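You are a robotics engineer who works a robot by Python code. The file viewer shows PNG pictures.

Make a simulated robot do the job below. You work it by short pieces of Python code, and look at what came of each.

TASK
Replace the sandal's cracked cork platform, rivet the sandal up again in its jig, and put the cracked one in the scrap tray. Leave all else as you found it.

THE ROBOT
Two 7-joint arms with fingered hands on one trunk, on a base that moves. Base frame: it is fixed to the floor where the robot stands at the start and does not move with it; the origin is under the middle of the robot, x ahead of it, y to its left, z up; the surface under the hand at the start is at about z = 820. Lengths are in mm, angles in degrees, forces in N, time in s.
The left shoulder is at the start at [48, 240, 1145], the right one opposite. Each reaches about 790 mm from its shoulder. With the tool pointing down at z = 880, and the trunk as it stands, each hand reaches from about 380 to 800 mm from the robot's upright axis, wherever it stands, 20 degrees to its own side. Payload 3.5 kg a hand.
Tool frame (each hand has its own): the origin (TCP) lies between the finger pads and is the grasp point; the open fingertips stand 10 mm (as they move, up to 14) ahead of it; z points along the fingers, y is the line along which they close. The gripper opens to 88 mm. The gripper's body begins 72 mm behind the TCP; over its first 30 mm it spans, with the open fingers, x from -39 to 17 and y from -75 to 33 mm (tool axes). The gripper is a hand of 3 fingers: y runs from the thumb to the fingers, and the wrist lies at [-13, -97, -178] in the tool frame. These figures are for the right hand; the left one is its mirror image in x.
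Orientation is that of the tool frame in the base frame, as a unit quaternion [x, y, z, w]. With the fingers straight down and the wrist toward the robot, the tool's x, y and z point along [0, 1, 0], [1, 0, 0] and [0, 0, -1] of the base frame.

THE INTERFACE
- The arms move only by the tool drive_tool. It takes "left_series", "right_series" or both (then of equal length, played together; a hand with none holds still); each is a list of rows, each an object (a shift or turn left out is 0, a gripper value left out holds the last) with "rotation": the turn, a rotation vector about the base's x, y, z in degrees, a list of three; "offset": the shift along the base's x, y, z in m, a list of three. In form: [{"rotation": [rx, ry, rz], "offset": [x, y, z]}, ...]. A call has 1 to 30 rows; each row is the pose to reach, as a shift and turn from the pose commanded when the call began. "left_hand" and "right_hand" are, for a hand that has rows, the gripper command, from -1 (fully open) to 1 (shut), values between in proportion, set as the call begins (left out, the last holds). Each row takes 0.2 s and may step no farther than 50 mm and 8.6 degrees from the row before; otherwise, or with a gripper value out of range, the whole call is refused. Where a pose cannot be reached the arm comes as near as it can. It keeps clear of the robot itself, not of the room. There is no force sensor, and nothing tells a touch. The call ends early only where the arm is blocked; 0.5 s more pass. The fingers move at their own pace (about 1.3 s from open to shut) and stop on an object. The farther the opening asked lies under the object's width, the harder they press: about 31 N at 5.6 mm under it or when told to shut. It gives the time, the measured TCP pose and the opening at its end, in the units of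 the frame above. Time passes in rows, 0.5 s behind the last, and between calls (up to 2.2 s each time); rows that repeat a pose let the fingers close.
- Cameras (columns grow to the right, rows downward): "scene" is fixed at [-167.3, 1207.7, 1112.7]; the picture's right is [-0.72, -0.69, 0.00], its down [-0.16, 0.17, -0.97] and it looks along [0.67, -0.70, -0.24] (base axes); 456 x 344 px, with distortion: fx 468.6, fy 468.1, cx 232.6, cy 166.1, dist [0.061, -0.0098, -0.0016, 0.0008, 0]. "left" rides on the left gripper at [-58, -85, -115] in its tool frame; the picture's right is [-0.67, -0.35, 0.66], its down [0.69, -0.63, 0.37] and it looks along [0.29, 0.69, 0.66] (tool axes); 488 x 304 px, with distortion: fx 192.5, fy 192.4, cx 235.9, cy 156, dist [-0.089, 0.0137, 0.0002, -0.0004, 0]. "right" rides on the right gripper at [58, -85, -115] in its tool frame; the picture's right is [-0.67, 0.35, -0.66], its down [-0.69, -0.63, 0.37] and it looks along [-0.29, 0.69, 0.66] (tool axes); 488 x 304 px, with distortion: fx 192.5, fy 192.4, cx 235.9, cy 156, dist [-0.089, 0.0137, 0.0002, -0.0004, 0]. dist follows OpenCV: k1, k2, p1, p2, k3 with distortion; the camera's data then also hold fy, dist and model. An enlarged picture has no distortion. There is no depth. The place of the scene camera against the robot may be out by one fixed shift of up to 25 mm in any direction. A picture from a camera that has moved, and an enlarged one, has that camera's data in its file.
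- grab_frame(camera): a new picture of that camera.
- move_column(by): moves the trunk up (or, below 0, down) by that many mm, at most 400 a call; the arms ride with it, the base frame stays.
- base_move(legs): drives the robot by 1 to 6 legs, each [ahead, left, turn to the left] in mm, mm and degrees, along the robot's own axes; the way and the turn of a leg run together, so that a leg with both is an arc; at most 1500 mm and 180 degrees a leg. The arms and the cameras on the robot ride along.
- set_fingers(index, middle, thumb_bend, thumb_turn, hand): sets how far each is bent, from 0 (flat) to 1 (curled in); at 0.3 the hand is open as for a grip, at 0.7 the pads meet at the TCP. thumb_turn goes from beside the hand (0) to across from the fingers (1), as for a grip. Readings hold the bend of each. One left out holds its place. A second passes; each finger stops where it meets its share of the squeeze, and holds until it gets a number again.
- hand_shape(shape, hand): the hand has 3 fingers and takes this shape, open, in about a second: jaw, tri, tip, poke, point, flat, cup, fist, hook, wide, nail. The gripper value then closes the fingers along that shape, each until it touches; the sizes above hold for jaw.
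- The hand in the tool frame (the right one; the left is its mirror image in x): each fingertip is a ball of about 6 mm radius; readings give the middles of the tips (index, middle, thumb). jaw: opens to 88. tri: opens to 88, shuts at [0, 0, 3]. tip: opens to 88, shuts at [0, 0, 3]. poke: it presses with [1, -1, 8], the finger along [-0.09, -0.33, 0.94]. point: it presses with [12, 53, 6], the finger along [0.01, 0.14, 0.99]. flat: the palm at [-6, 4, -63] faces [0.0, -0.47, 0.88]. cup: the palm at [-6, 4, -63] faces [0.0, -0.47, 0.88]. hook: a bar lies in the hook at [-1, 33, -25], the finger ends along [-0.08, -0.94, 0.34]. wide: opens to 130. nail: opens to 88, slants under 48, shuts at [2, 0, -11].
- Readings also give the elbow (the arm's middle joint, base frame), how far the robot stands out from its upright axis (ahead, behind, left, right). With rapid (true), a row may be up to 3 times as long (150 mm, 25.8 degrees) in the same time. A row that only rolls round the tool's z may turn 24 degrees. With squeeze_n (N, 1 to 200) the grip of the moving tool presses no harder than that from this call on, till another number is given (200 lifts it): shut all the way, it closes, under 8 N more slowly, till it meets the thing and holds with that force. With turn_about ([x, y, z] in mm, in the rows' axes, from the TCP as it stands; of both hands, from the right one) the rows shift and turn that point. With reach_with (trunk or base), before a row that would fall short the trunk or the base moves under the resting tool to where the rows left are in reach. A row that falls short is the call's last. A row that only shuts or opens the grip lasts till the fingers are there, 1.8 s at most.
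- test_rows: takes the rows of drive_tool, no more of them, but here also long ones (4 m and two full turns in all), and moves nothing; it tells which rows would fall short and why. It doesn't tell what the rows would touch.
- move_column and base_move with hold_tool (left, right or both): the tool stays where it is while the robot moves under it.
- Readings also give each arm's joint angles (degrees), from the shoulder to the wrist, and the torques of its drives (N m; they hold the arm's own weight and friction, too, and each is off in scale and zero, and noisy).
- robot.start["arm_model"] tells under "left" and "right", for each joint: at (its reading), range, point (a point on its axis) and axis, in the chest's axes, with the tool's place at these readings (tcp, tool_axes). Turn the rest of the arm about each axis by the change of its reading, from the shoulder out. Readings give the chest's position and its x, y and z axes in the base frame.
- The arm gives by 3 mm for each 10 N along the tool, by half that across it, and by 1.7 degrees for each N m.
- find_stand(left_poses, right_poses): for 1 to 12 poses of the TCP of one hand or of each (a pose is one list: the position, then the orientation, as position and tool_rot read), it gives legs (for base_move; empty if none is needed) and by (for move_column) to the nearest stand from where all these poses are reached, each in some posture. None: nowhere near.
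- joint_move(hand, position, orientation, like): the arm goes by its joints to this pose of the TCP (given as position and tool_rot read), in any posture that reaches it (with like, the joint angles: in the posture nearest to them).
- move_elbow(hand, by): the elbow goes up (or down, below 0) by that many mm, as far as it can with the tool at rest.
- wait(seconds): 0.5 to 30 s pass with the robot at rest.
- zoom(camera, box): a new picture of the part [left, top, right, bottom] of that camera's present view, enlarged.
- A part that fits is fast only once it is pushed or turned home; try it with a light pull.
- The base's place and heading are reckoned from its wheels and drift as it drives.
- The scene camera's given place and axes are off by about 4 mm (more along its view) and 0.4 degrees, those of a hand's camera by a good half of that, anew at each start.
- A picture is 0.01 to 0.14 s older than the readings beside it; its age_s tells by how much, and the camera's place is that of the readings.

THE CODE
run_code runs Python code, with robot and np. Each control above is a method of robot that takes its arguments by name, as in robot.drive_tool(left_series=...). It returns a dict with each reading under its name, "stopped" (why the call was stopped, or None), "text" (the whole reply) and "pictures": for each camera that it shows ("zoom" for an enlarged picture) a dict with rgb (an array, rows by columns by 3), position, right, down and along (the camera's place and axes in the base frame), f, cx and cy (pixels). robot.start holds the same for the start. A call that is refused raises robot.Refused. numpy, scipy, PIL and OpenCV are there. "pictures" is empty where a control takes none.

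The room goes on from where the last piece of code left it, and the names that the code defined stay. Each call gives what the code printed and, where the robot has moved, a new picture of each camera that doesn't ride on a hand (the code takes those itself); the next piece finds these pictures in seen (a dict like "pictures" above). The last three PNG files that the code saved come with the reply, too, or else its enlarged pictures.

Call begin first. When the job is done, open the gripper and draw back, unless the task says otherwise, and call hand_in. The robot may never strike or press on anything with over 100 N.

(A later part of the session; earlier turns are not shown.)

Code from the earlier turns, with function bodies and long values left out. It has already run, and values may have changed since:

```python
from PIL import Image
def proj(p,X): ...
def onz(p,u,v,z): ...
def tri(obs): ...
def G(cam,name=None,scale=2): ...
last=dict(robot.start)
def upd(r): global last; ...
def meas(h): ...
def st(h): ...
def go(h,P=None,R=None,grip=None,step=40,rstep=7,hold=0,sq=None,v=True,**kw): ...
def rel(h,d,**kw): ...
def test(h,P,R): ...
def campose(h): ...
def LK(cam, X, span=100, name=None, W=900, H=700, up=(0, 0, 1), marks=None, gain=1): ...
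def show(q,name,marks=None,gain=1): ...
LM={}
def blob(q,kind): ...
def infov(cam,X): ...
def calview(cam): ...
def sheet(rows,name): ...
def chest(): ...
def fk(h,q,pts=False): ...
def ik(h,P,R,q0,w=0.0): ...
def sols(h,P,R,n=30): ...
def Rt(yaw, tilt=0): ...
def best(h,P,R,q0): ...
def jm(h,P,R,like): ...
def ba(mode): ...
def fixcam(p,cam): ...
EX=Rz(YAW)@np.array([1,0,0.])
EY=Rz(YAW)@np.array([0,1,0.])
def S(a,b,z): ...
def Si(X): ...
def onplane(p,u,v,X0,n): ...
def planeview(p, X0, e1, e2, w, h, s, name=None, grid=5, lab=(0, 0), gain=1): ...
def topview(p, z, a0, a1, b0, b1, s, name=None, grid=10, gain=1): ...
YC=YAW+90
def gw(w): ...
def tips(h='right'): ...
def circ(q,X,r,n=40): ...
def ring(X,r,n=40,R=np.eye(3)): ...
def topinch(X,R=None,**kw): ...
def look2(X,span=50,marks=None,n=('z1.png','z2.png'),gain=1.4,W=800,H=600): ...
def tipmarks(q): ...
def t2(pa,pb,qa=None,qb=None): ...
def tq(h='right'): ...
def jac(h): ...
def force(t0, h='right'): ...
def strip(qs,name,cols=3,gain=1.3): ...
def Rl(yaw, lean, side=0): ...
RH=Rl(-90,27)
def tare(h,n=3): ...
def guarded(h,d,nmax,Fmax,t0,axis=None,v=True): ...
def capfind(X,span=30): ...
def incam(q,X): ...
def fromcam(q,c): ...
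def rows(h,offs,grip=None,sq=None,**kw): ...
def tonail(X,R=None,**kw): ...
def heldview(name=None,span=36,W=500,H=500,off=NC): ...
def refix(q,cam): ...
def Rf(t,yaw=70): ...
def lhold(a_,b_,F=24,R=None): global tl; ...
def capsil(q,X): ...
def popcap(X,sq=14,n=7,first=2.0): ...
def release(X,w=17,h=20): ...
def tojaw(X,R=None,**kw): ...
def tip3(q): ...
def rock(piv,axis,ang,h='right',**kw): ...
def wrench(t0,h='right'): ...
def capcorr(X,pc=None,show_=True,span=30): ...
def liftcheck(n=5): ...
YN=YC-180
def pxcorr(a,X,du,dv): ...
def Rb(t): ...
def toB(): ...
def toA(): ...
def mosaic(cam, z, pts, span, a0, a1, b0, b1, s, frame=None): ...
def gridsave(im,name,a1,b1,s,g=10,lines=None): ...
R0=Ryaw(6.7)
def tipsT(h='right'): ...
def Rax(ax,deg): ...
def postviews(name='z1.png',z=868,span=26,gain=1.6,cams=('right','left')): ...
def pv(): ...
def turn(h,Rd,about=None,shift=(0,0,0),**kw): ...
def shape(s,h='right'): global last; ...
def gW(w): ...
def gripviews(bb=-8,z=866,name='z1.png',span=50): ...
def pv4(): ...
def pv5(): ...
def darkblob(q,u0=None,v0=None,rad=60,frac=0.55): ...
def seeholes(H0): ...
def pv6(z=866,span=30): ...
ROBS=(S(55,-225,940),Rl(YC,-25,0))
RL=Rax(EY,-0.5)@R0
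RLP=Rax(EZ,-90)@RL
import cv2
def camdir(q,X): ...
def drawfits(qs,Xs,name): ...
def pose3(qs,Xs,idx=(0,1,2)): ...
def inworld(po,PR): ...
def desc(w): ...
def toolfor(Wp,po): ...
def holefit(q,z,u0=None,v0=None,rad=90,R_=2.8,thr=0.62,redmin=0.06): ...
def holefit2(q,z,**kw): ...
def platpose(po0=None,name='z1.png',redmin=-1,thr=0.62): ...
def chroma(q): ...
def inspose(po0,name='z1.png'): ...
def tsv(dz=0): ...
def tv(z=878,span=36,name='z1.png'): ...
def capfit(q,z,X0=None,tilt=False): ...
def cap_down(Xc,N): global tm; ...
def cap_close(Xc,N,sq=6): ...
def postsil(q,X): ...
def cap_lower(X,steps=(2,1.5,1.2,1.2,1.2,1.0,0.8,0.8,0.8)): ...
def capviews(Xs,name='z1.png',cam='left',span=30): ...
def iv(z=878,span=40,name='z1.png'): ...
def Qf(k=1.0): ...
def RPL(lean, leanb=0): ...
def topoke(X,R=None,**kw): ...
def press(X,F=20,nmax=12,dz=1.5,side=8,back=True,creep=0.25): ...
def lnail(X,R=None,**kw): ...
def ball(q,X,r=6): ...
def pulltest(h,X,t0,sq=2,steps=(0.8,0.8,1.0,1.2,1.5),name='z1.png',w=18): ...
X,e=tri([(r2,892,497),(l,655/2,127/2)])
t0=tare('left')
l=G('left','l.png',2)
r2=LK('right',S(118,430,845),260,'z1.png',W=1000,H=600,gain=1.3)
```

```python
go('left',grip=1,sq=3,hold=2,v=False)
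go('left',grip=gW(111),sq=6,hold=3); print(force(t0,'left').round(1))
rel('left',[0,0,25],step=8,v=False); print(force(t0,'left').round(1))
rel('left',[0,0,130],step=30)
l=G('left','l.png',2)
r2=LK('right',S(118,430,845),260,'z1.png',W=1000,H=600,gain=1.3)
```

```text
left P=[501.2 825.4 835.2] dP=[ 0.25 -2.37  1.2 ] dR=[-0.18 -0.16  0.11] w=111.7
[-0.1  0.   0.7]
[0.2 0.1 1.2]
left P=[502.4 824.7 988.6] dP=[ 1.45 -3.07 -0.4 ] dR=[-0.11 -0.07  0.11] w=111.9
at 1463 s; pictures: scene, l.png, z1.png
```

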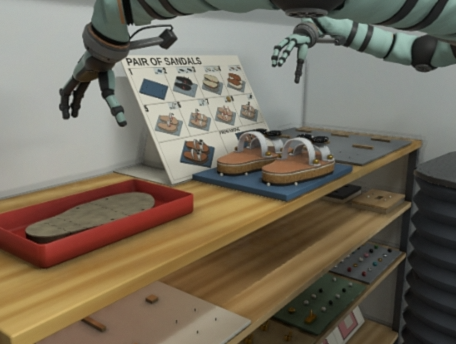

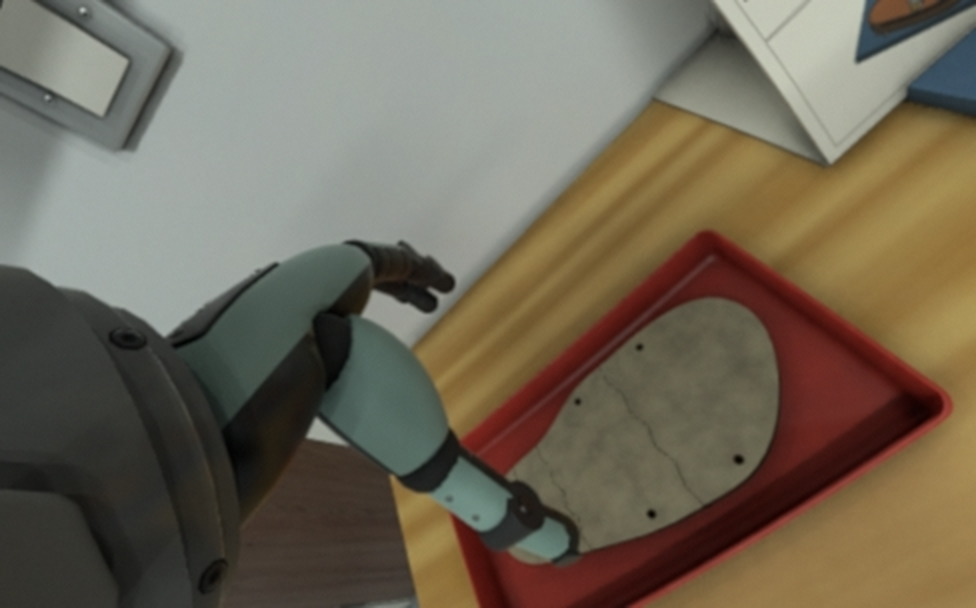

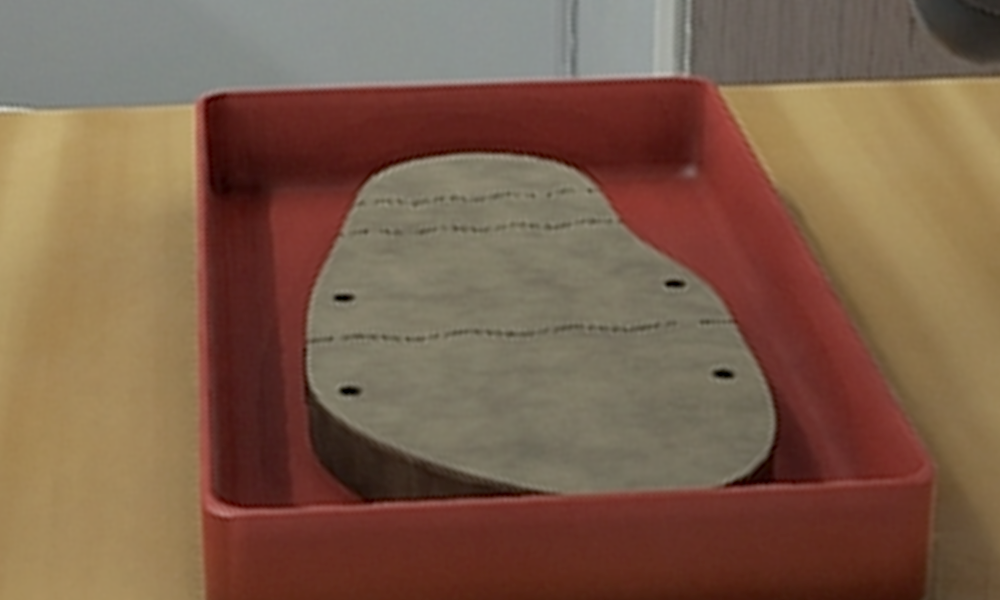

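```python
shape('jaw','left'); go('left',grip=-1,sq=200,hold=3,v=False)
s0=robot.start['pictures']['scene']['rgb']; s1=robot.grab_frame(camera='scene')['pictures']['scene']['rgb']
I=Image.new('RGB',(912,344)); I.paste(Image.fromarray(s0),(0,0)); I.paste(Image.fromarray(s1),(456,0)); I.resize((1824,688),Image.LANCZOS).save('s.png')
LK('scene',S(30,0,865),330,'z2.png',W=1200,H=640,gain=1.3)
go('right',S(75,-190,1010),ROBS[1],v=False)
LK('right',S(45,-20,860),300,'z1.png',W=1100,H=850,gain=1.3);
```

```text
at 1471 s; pictures: scene, s.png, z2.png, z1.png
```

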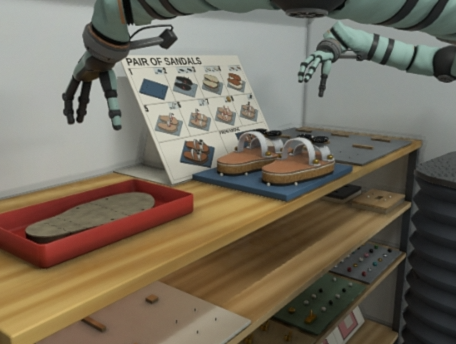

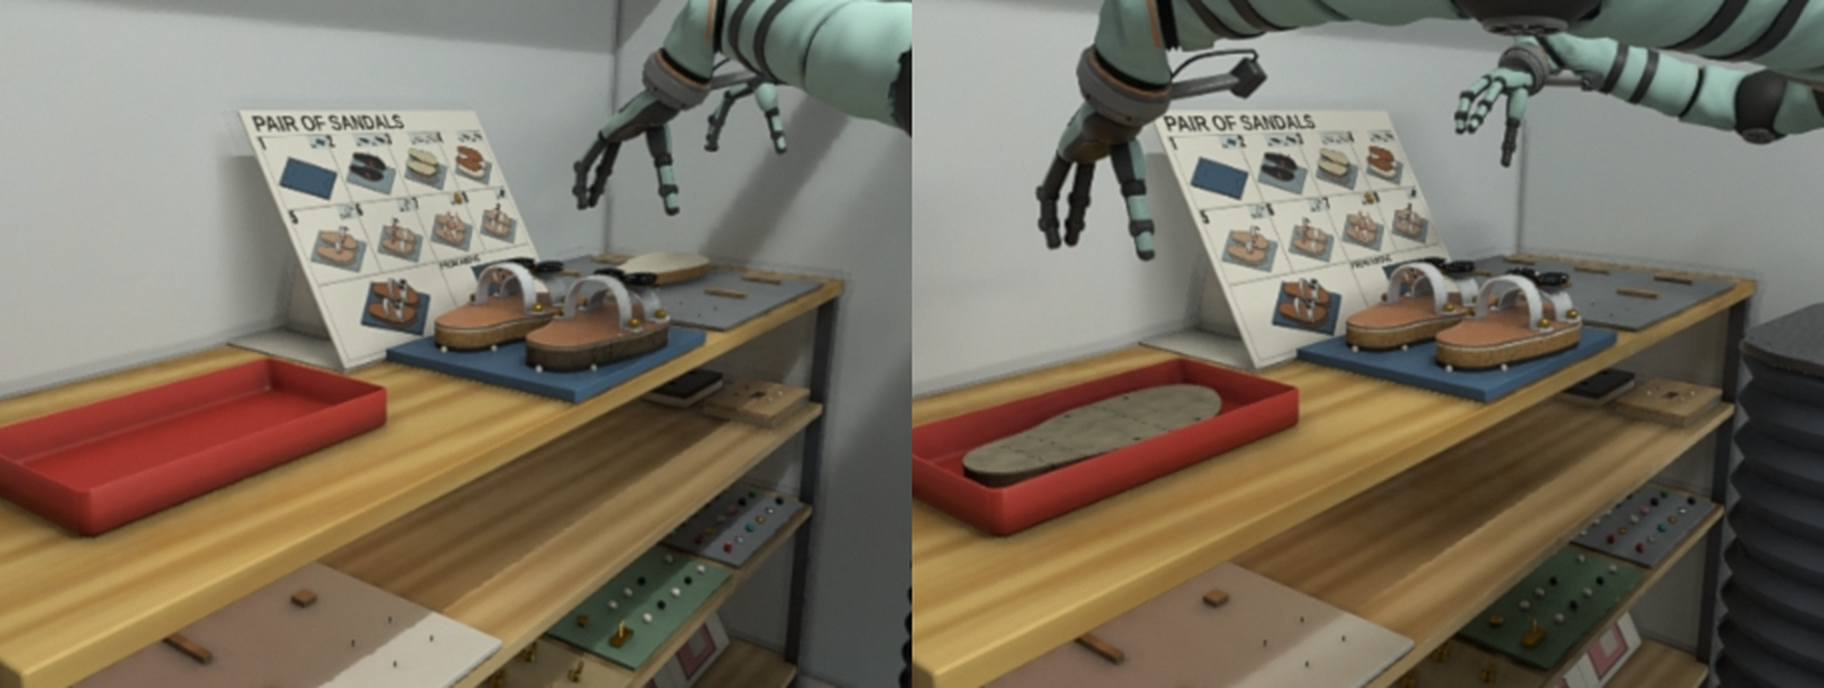

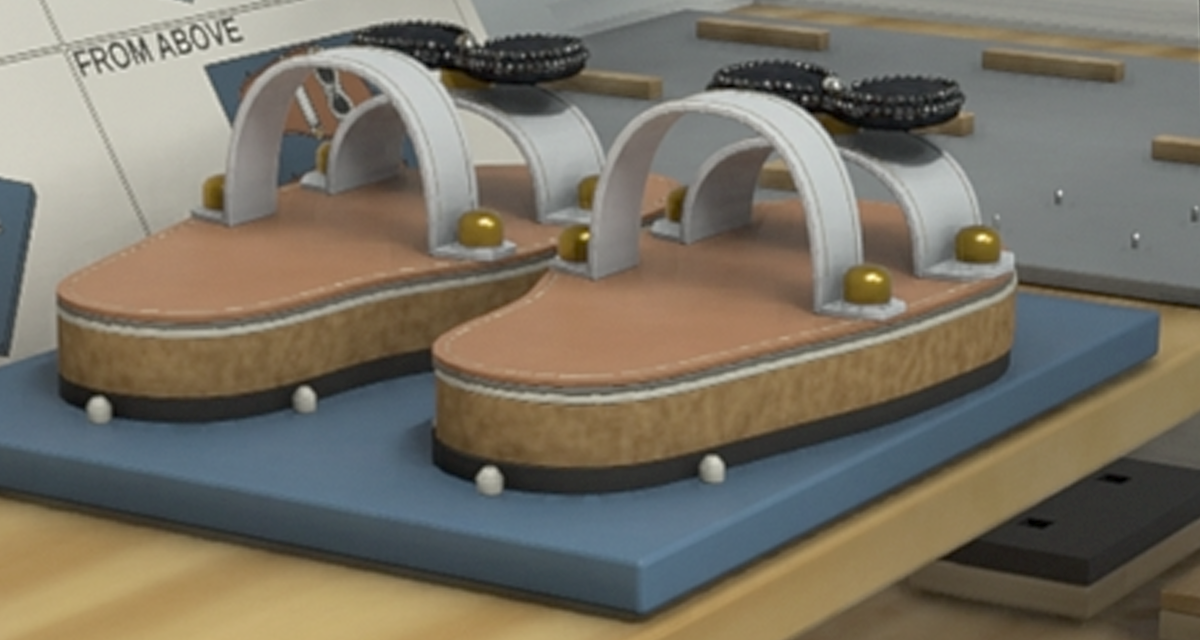

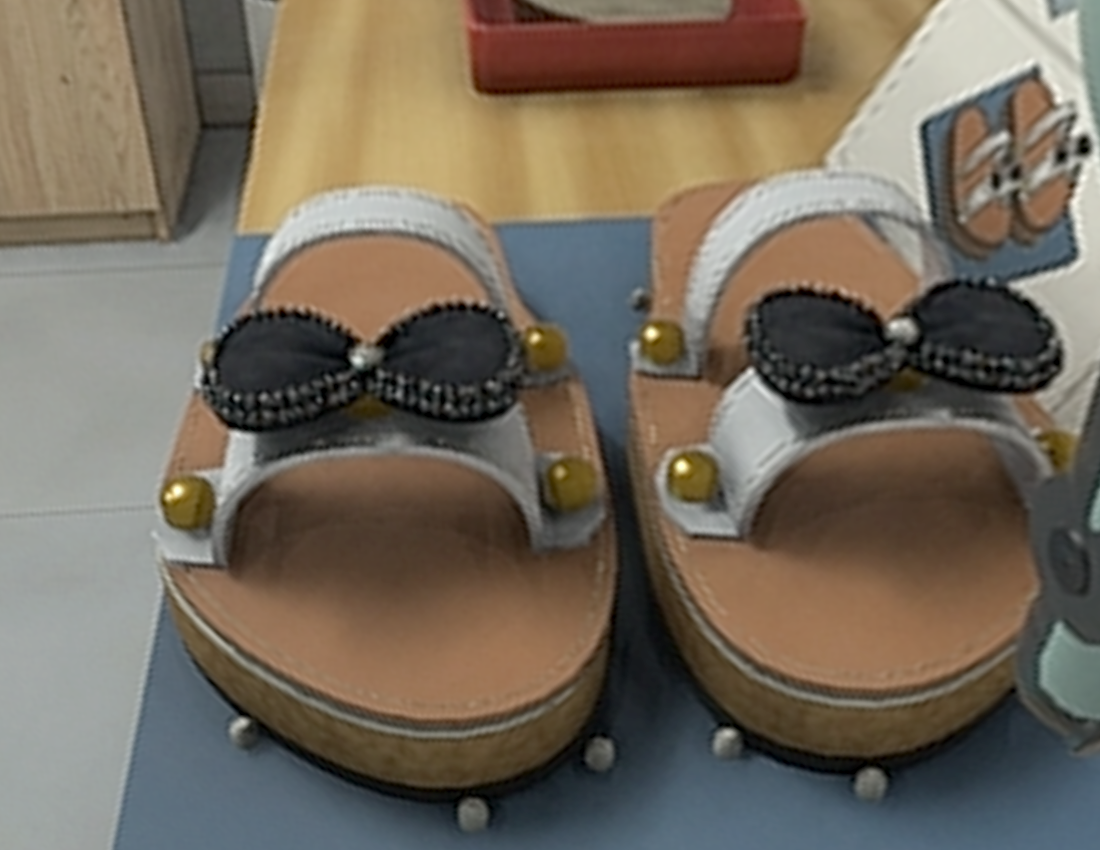

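```python
print({k:(Si(v).round(1) if np.ndim(v)==1 else v) for k,v in LM.items()})
qs=[LK('scene',S(-10,112,838),70,W=600,H=400),LK('scene',S(130,112,838),70,W=600,H=400),LK('right',S(20,-128,838),90,W=600,H=400),LK('right',S(105,-128,838),90,W=600,H=400)]
strip(qs,'z1.png',2,gain=1.6)
# shift of each sandal between the start picture and now, in scene pixels
g0=cv2.cvtColor(s0,cv2.COLOR_RGB2GRAY).astype(np.float32); g1=cv2.cvtColor(s1,cv2.COLOR_RGB2GRAY).astype(np.float32)
sp=robot.start['pictures']['scene']
for nm,box in dict(near=(280,133,336,167),far=(234,127,283,150),jig=(270,186,312,204),tray=(20,238,80,272),card=(125,55,215,100)).items():
    x0,y0,x1,y1=box; W=np.eye(2,3,dtype=np.float32); W[:,2]=[x0,y0]
    try:
        cc,W=cv2.findTransformECC(g0[y0:y1,x0:x1],g1,W,cv2.MOTION_TRANSLATION,(3,200,1e-6),None,1); print(nm,round(cc,3),(W[:,2]-[x0,y0]).round(2))
    except Exception as e: print(nm,e)
print(proj(sp,S(0,1,880))-proj(sp,S(0,0,880)),proj(sp,S(1,0,880))-proj(sp,S(0,0,880)))
```

```text
{'C1': array([-43.9,  -0.1, 872. ]), 'C2': array([ 43.9,   0.1, 872.1]), 'C3': array([-46. , -60.2, 872. ]), 'C4': array([ 45.9, -60.3, 871.8]), 'D1': array([ 76.9,  -0.4, 872. ]), 'D3': array([ 74.8, -60.4, 872.1]), 'J': array([  0.4, -59.4, 909.9]), 'P1': array([-40.2,  74.4, 839.2]), 'P2': array([ 82.3,  75.4, 839.3]), 'P3': array([  74.4, -116.1,  839. ]), 'P4': array([ -34.8, -102.8,  838.5]), 'P5': array([ 39.3,  75.6, 838.2]), 'P6': array([120.7, 113.3, 839.2])}
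near 0.811 [-0.44 -0.15]
far 0.965 [-0.47 -0.17]
jig 0.969 [-0.38 -0.15]
tray 0.863 [-0.48  0.64]
card 0.987 [-0.36 -0.02]
[-0.23  0.08] [-0.4  -0.06]
at 1474 s; pictures: z1.png
```

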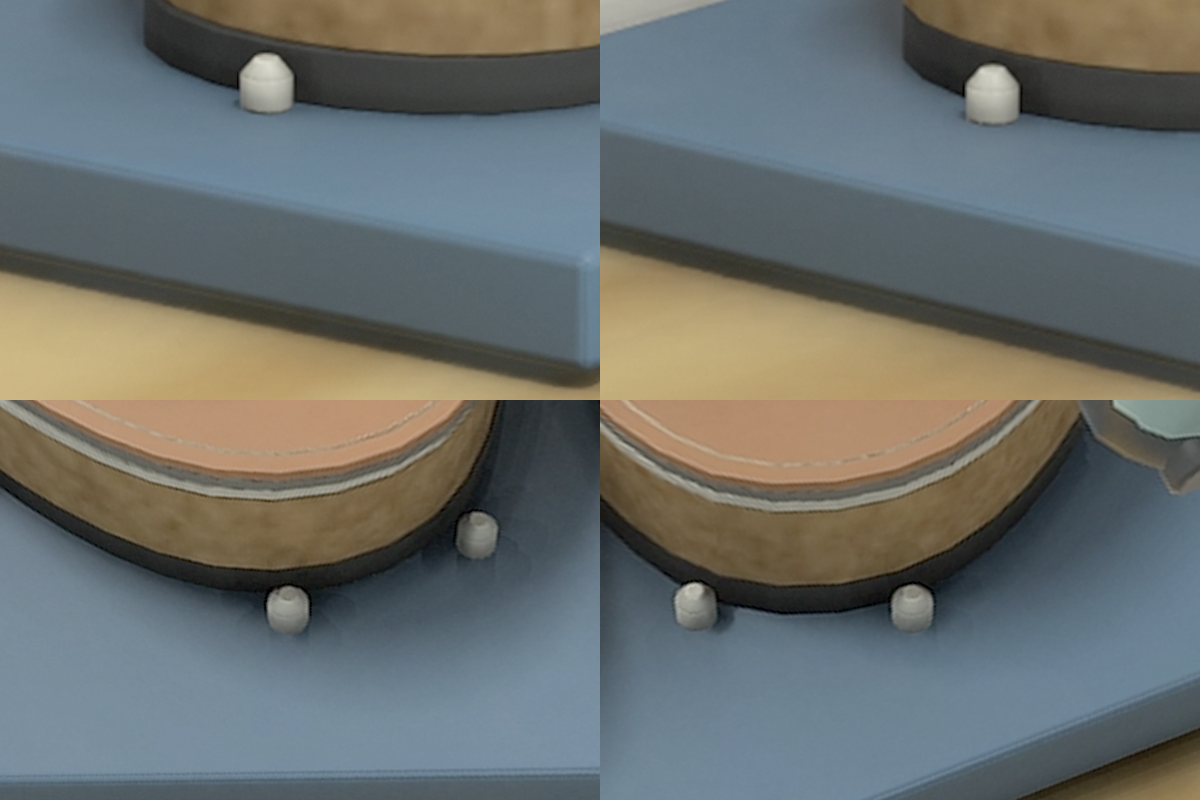

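```python
go('left',S(75,230,1000),Rl(YN,-25,0) if False else RH,step=35,v=False); print(st('left'))
names=['C1','C2','C3','C4','D1','D3']
Q={}
for cam in ('right','left','scene'):
    Q[cam]=[LK(cam,LM[k],30,W=300,H=300) for k in names]
ims=[show(q,None,[capsil(q,LM[k])],1.5) for cam in Q for q,k in zip(Q[cam],names)]
I=Image.new('RGB',(1800,900))
for i,im in enumerate(ims): I.paste(im,(300*(i%6),300*(i//6)))
I.save('z1.png')
```

```text
left P=[ 482.4  622.6 1001.1] dP=[ 2.8  -1.29  1.1 ] dR=[ 0.08 -0.28  0.19] w=81.9
at 1485 s; pictures: scene, z1.png
```

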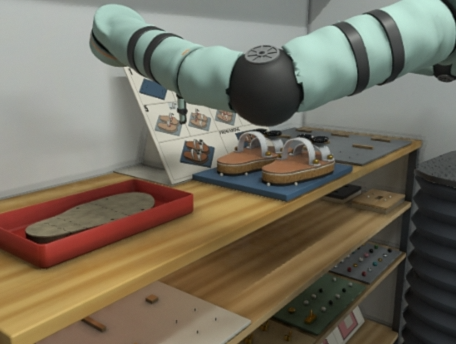

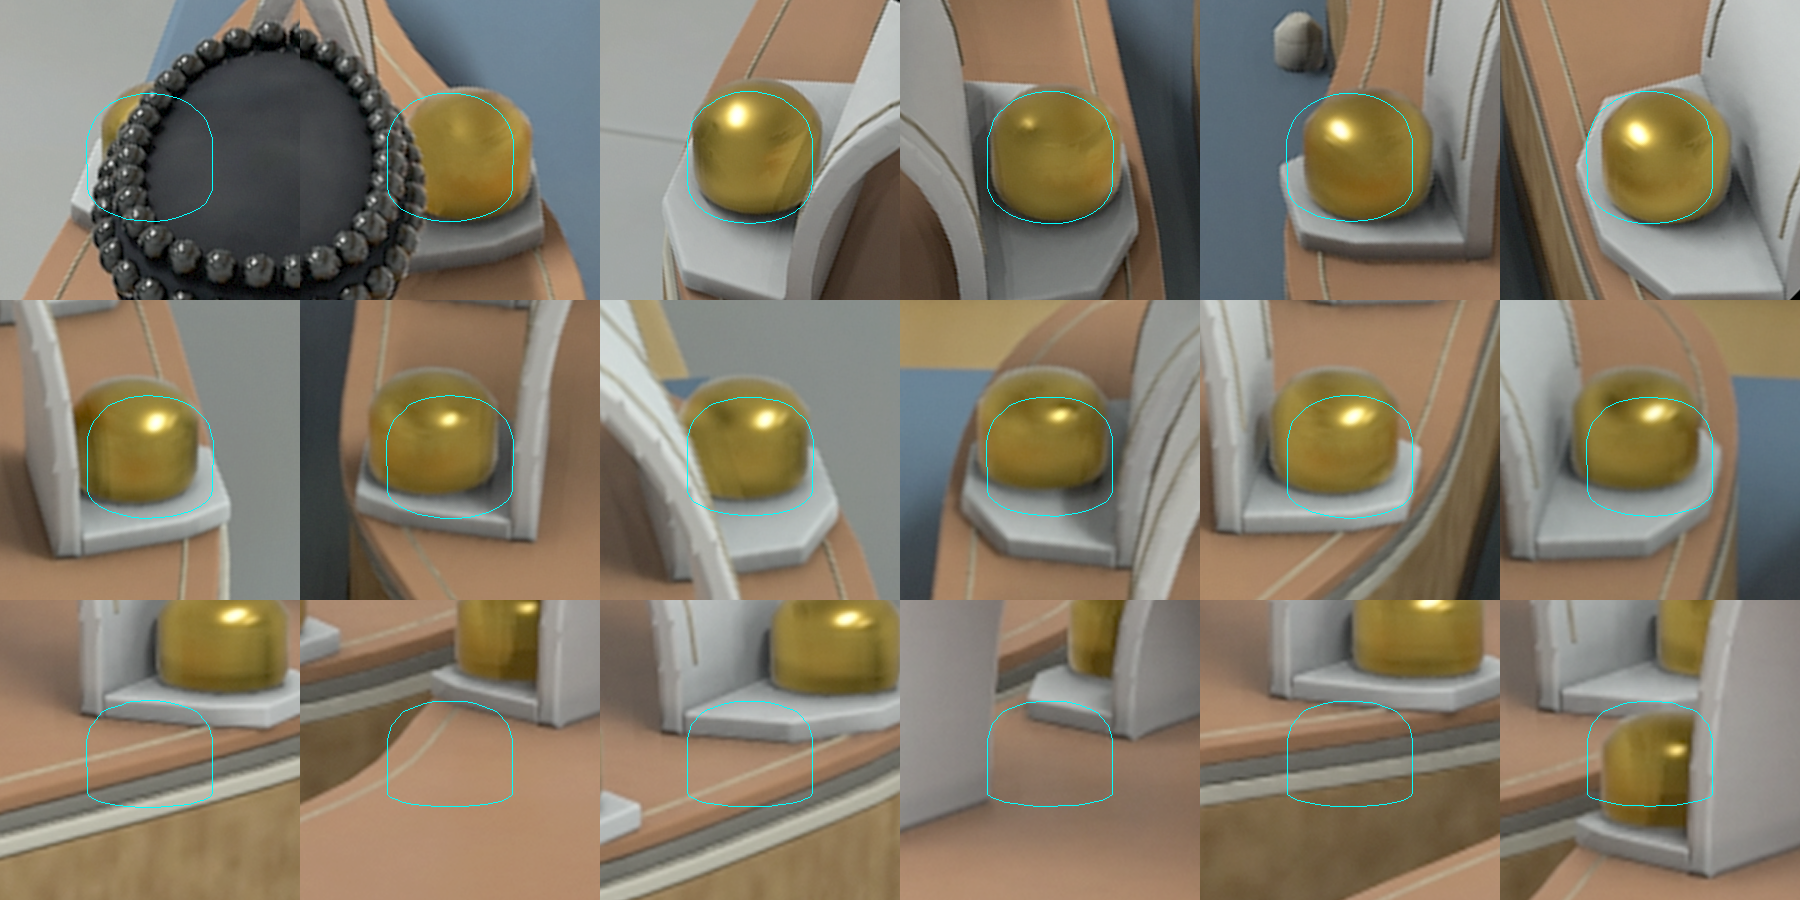

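```python
print(test('left',(400,660,1090),R0).split('\n')[0]); print(test('right',(430,80,1090),R0).split('\n')[0])
go('left',(400,660,1090),R0,grip=-1,sq=200,hold=2)
go('right',(430,80,1090),R0,grip=-1,sq=200,hold=2); print(last['right_elbow'],last['left_elbow'])
upd(robot.wait(seconds=2))
LK('scene',S(60,200,850),760,'z2.png',W=1300,H=640,gain=1.2)
G('right','z1.png',2);
```

```text
every row is in reach
every row is in reach
left P=[ 401.2  659.  1090.4] dP=[ 1.2 -1.   0.4] dR=[ 0.25 -0.07 -0.21] w=81.9
right P=[ 428.8   82.5 1090.6] dP=[-1.2  2.5  0.6] dR=[ 0.25 -0.07 -0.05] w=80.9
[218.4, -205.4, 1235.4] [63.8, 817.7, 1225.2]
at 1500 s; pictures: scene, z2.png, z1.png
```

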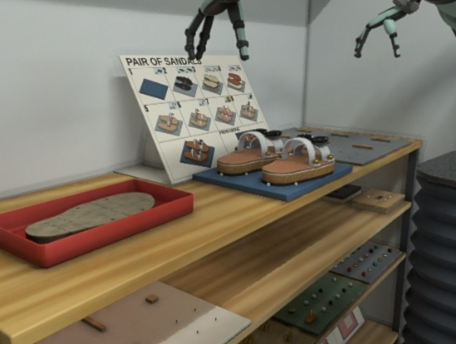

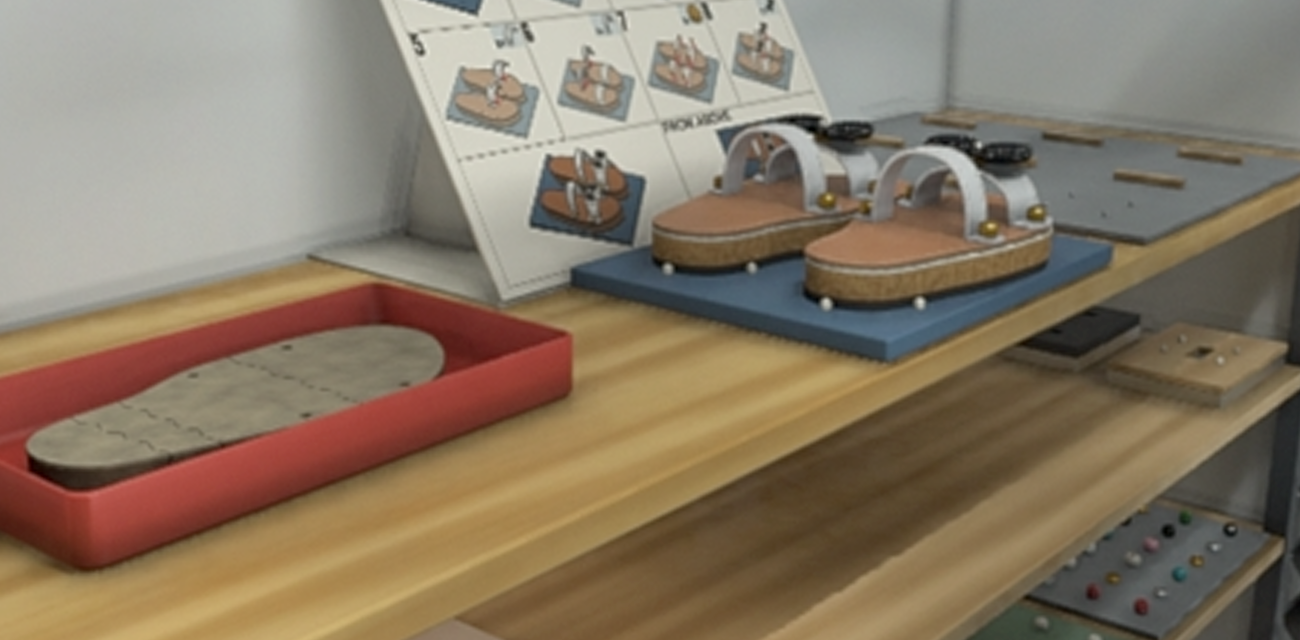

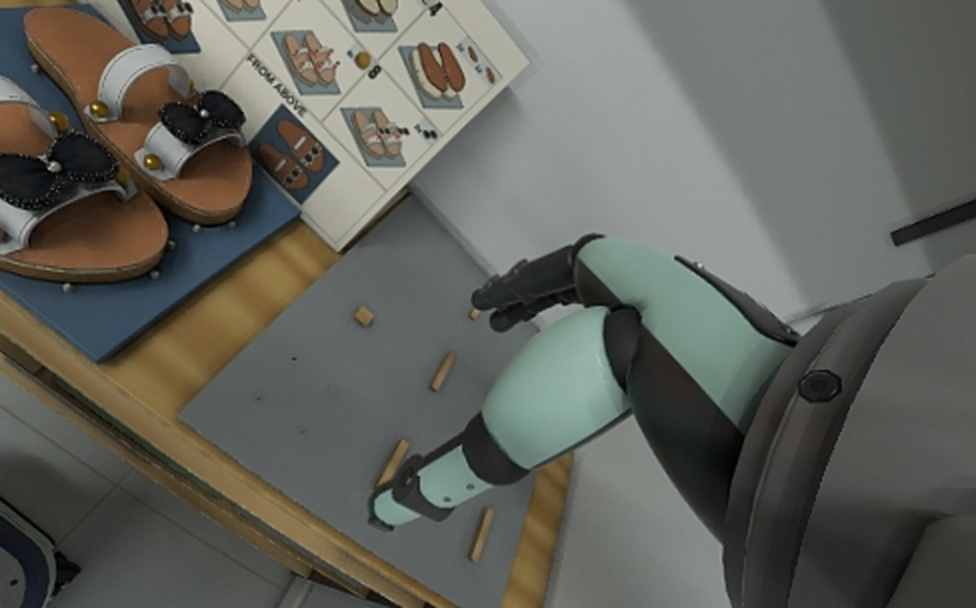

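```python
Rv=Rl(YC,-50,0); print(Rv.round(2))
cam_off=Rv@np.array([58,-85,-115.]); print(cam_off@EX,cam_off@EY,cam_off[2])
qs=[]
for a0 in (0.0,120.8):
    Pv=S(a0+58,-175,935)
    t=test('right',Pv,Rv).split('\n'); print(t[0][:150],t[1][:200] if len(t)>1 else '')
print(last['right_joint angles'])
```

```text
[[-0.99 -0.07 -0.09]
 [-0.12  0.64  0.76]
 [ 0.    0.77 -0.64]]
-57.99999999999999 -142.7320577820383 8.80679744883888
every row is in reach right fingertips at the last pose, as now bent (base frame): [[501.0, 252.0, 972.0], [516.0, 254.0, 971.0], [514.0, 188.0, 896.0]]
right hand would fall short: row 1 (row 1: the arm is stretched; short by 21.0 mm and 7.0 degrees; the last pose is in reach with the trunk moved by - right fingertips at the last pose, as now bent (base frame): [[621.0, 267.0, 972.0], [636.0, 268.0, 971.0], [634.0, 203.0, 896.0]]
[84.6, 84.5, -53.1, 134.7, 105.3, -95.2, 96.1]
at 1502 s; pictures: scene
```

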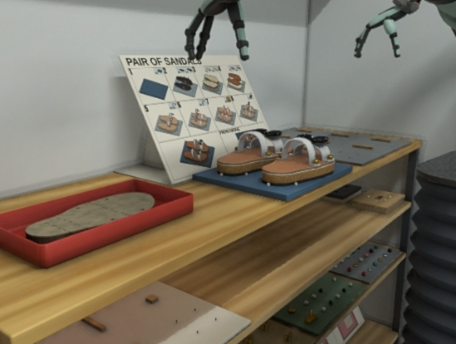

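```python
Pv=S(118.4,-190,930); print(test('right',Pv,Rv).split('\n')[0][:200])
go('right',Pv+[0,0,90],Rv,v=False); go('right',Pv,Rv); print(last['right_elbow'])
q1=LK('right',S(0,-60,903),90,W=900,H=450); q2=LK('right',S(120.8,-60,903),90,W=900,H=450)
A=show(q1,None,None,1.8); B=show(q2,None,None,1.8).transpose(Image.FLIP_LEFT_RIGHT)
I=Image.new('RGB',(900,900)); I.paste(A,(0,0)); I.paste(B,(0,450)); I.save('z1.png')
```

```text
every row is in reach
right P=[572.2 210.5 930.8] dP=[ 0.5  -1.32  0.8 ] dR=[0.04 0.14 0.07] w=80.9
[319.8, 0.0, 1002.9]
at 1511 s; pictures: scene, z1.png
```

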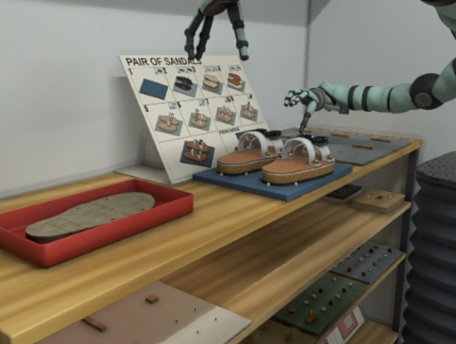

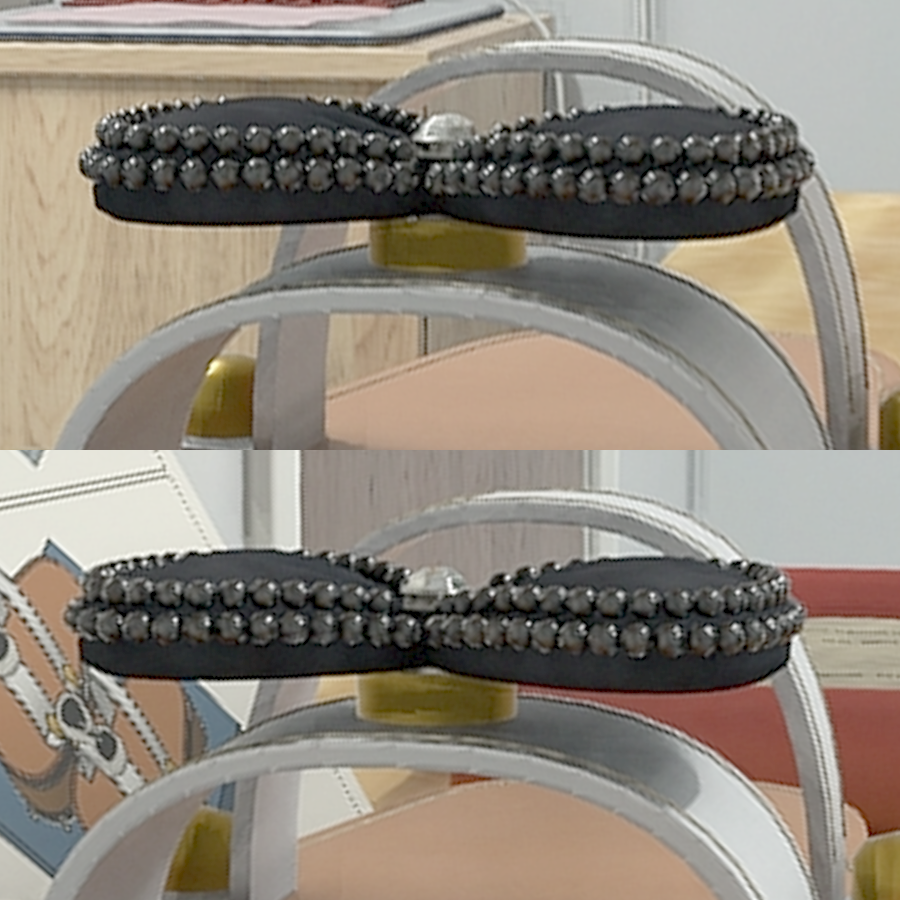

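```python
go('right',Pv+[0,-20,110],Rv,v=False); go('right',(430,80,1090),R0,grip=-1,hold=2); print(st('left'),last['right_elbow'])
upd(robot.wait(seconds=2))
LK('scene',S(60,200,850),760,'z2.png',W=1300,H=640,gain=1.2);
```

```text
right P=[ 430.6   80.  1089.8] dP=[ 0.6  0.  -0.2] dR=[-0.33  0.14 -0.21] w=80.9
left P=[ 401.2  658.8 1090.5] dP=[ 1.2 -1.2  0.5] dR=[ 0.32  0.02 -0.21] w=81.9 [241.3, -200.8, 1186.7]
at 1520 s; pictures: scene, z2.png
```

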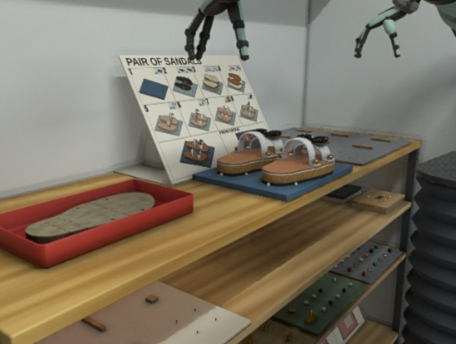

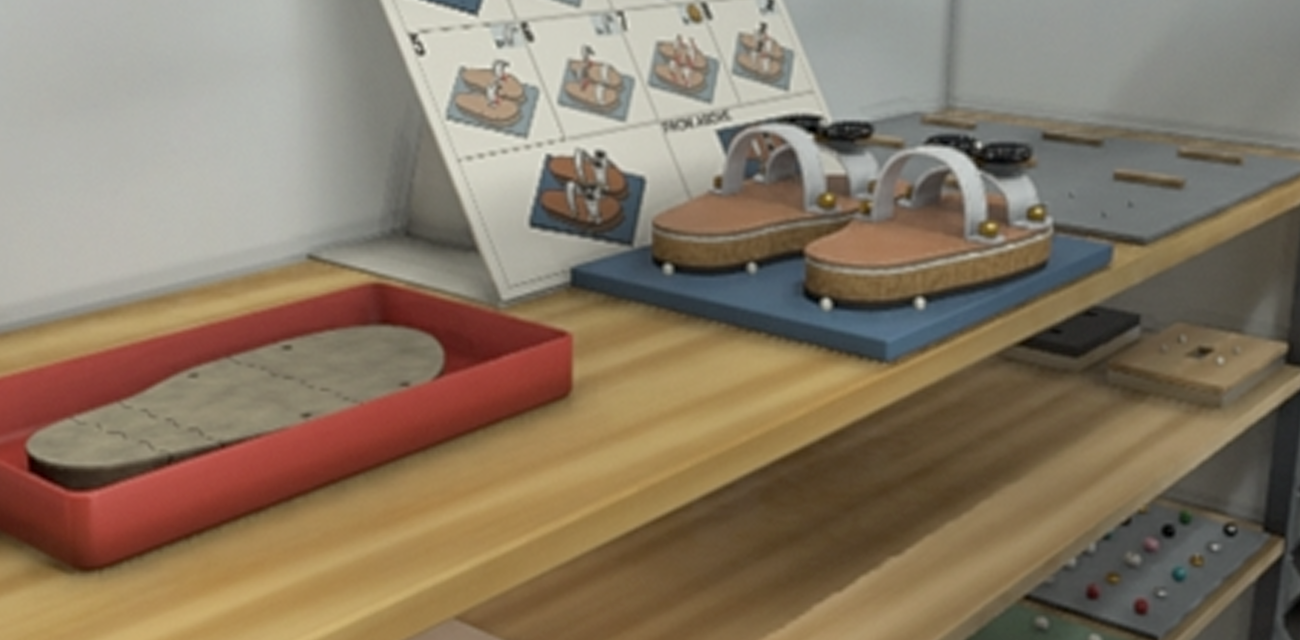

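Request:
hand_in()

```text
Handed in.
```

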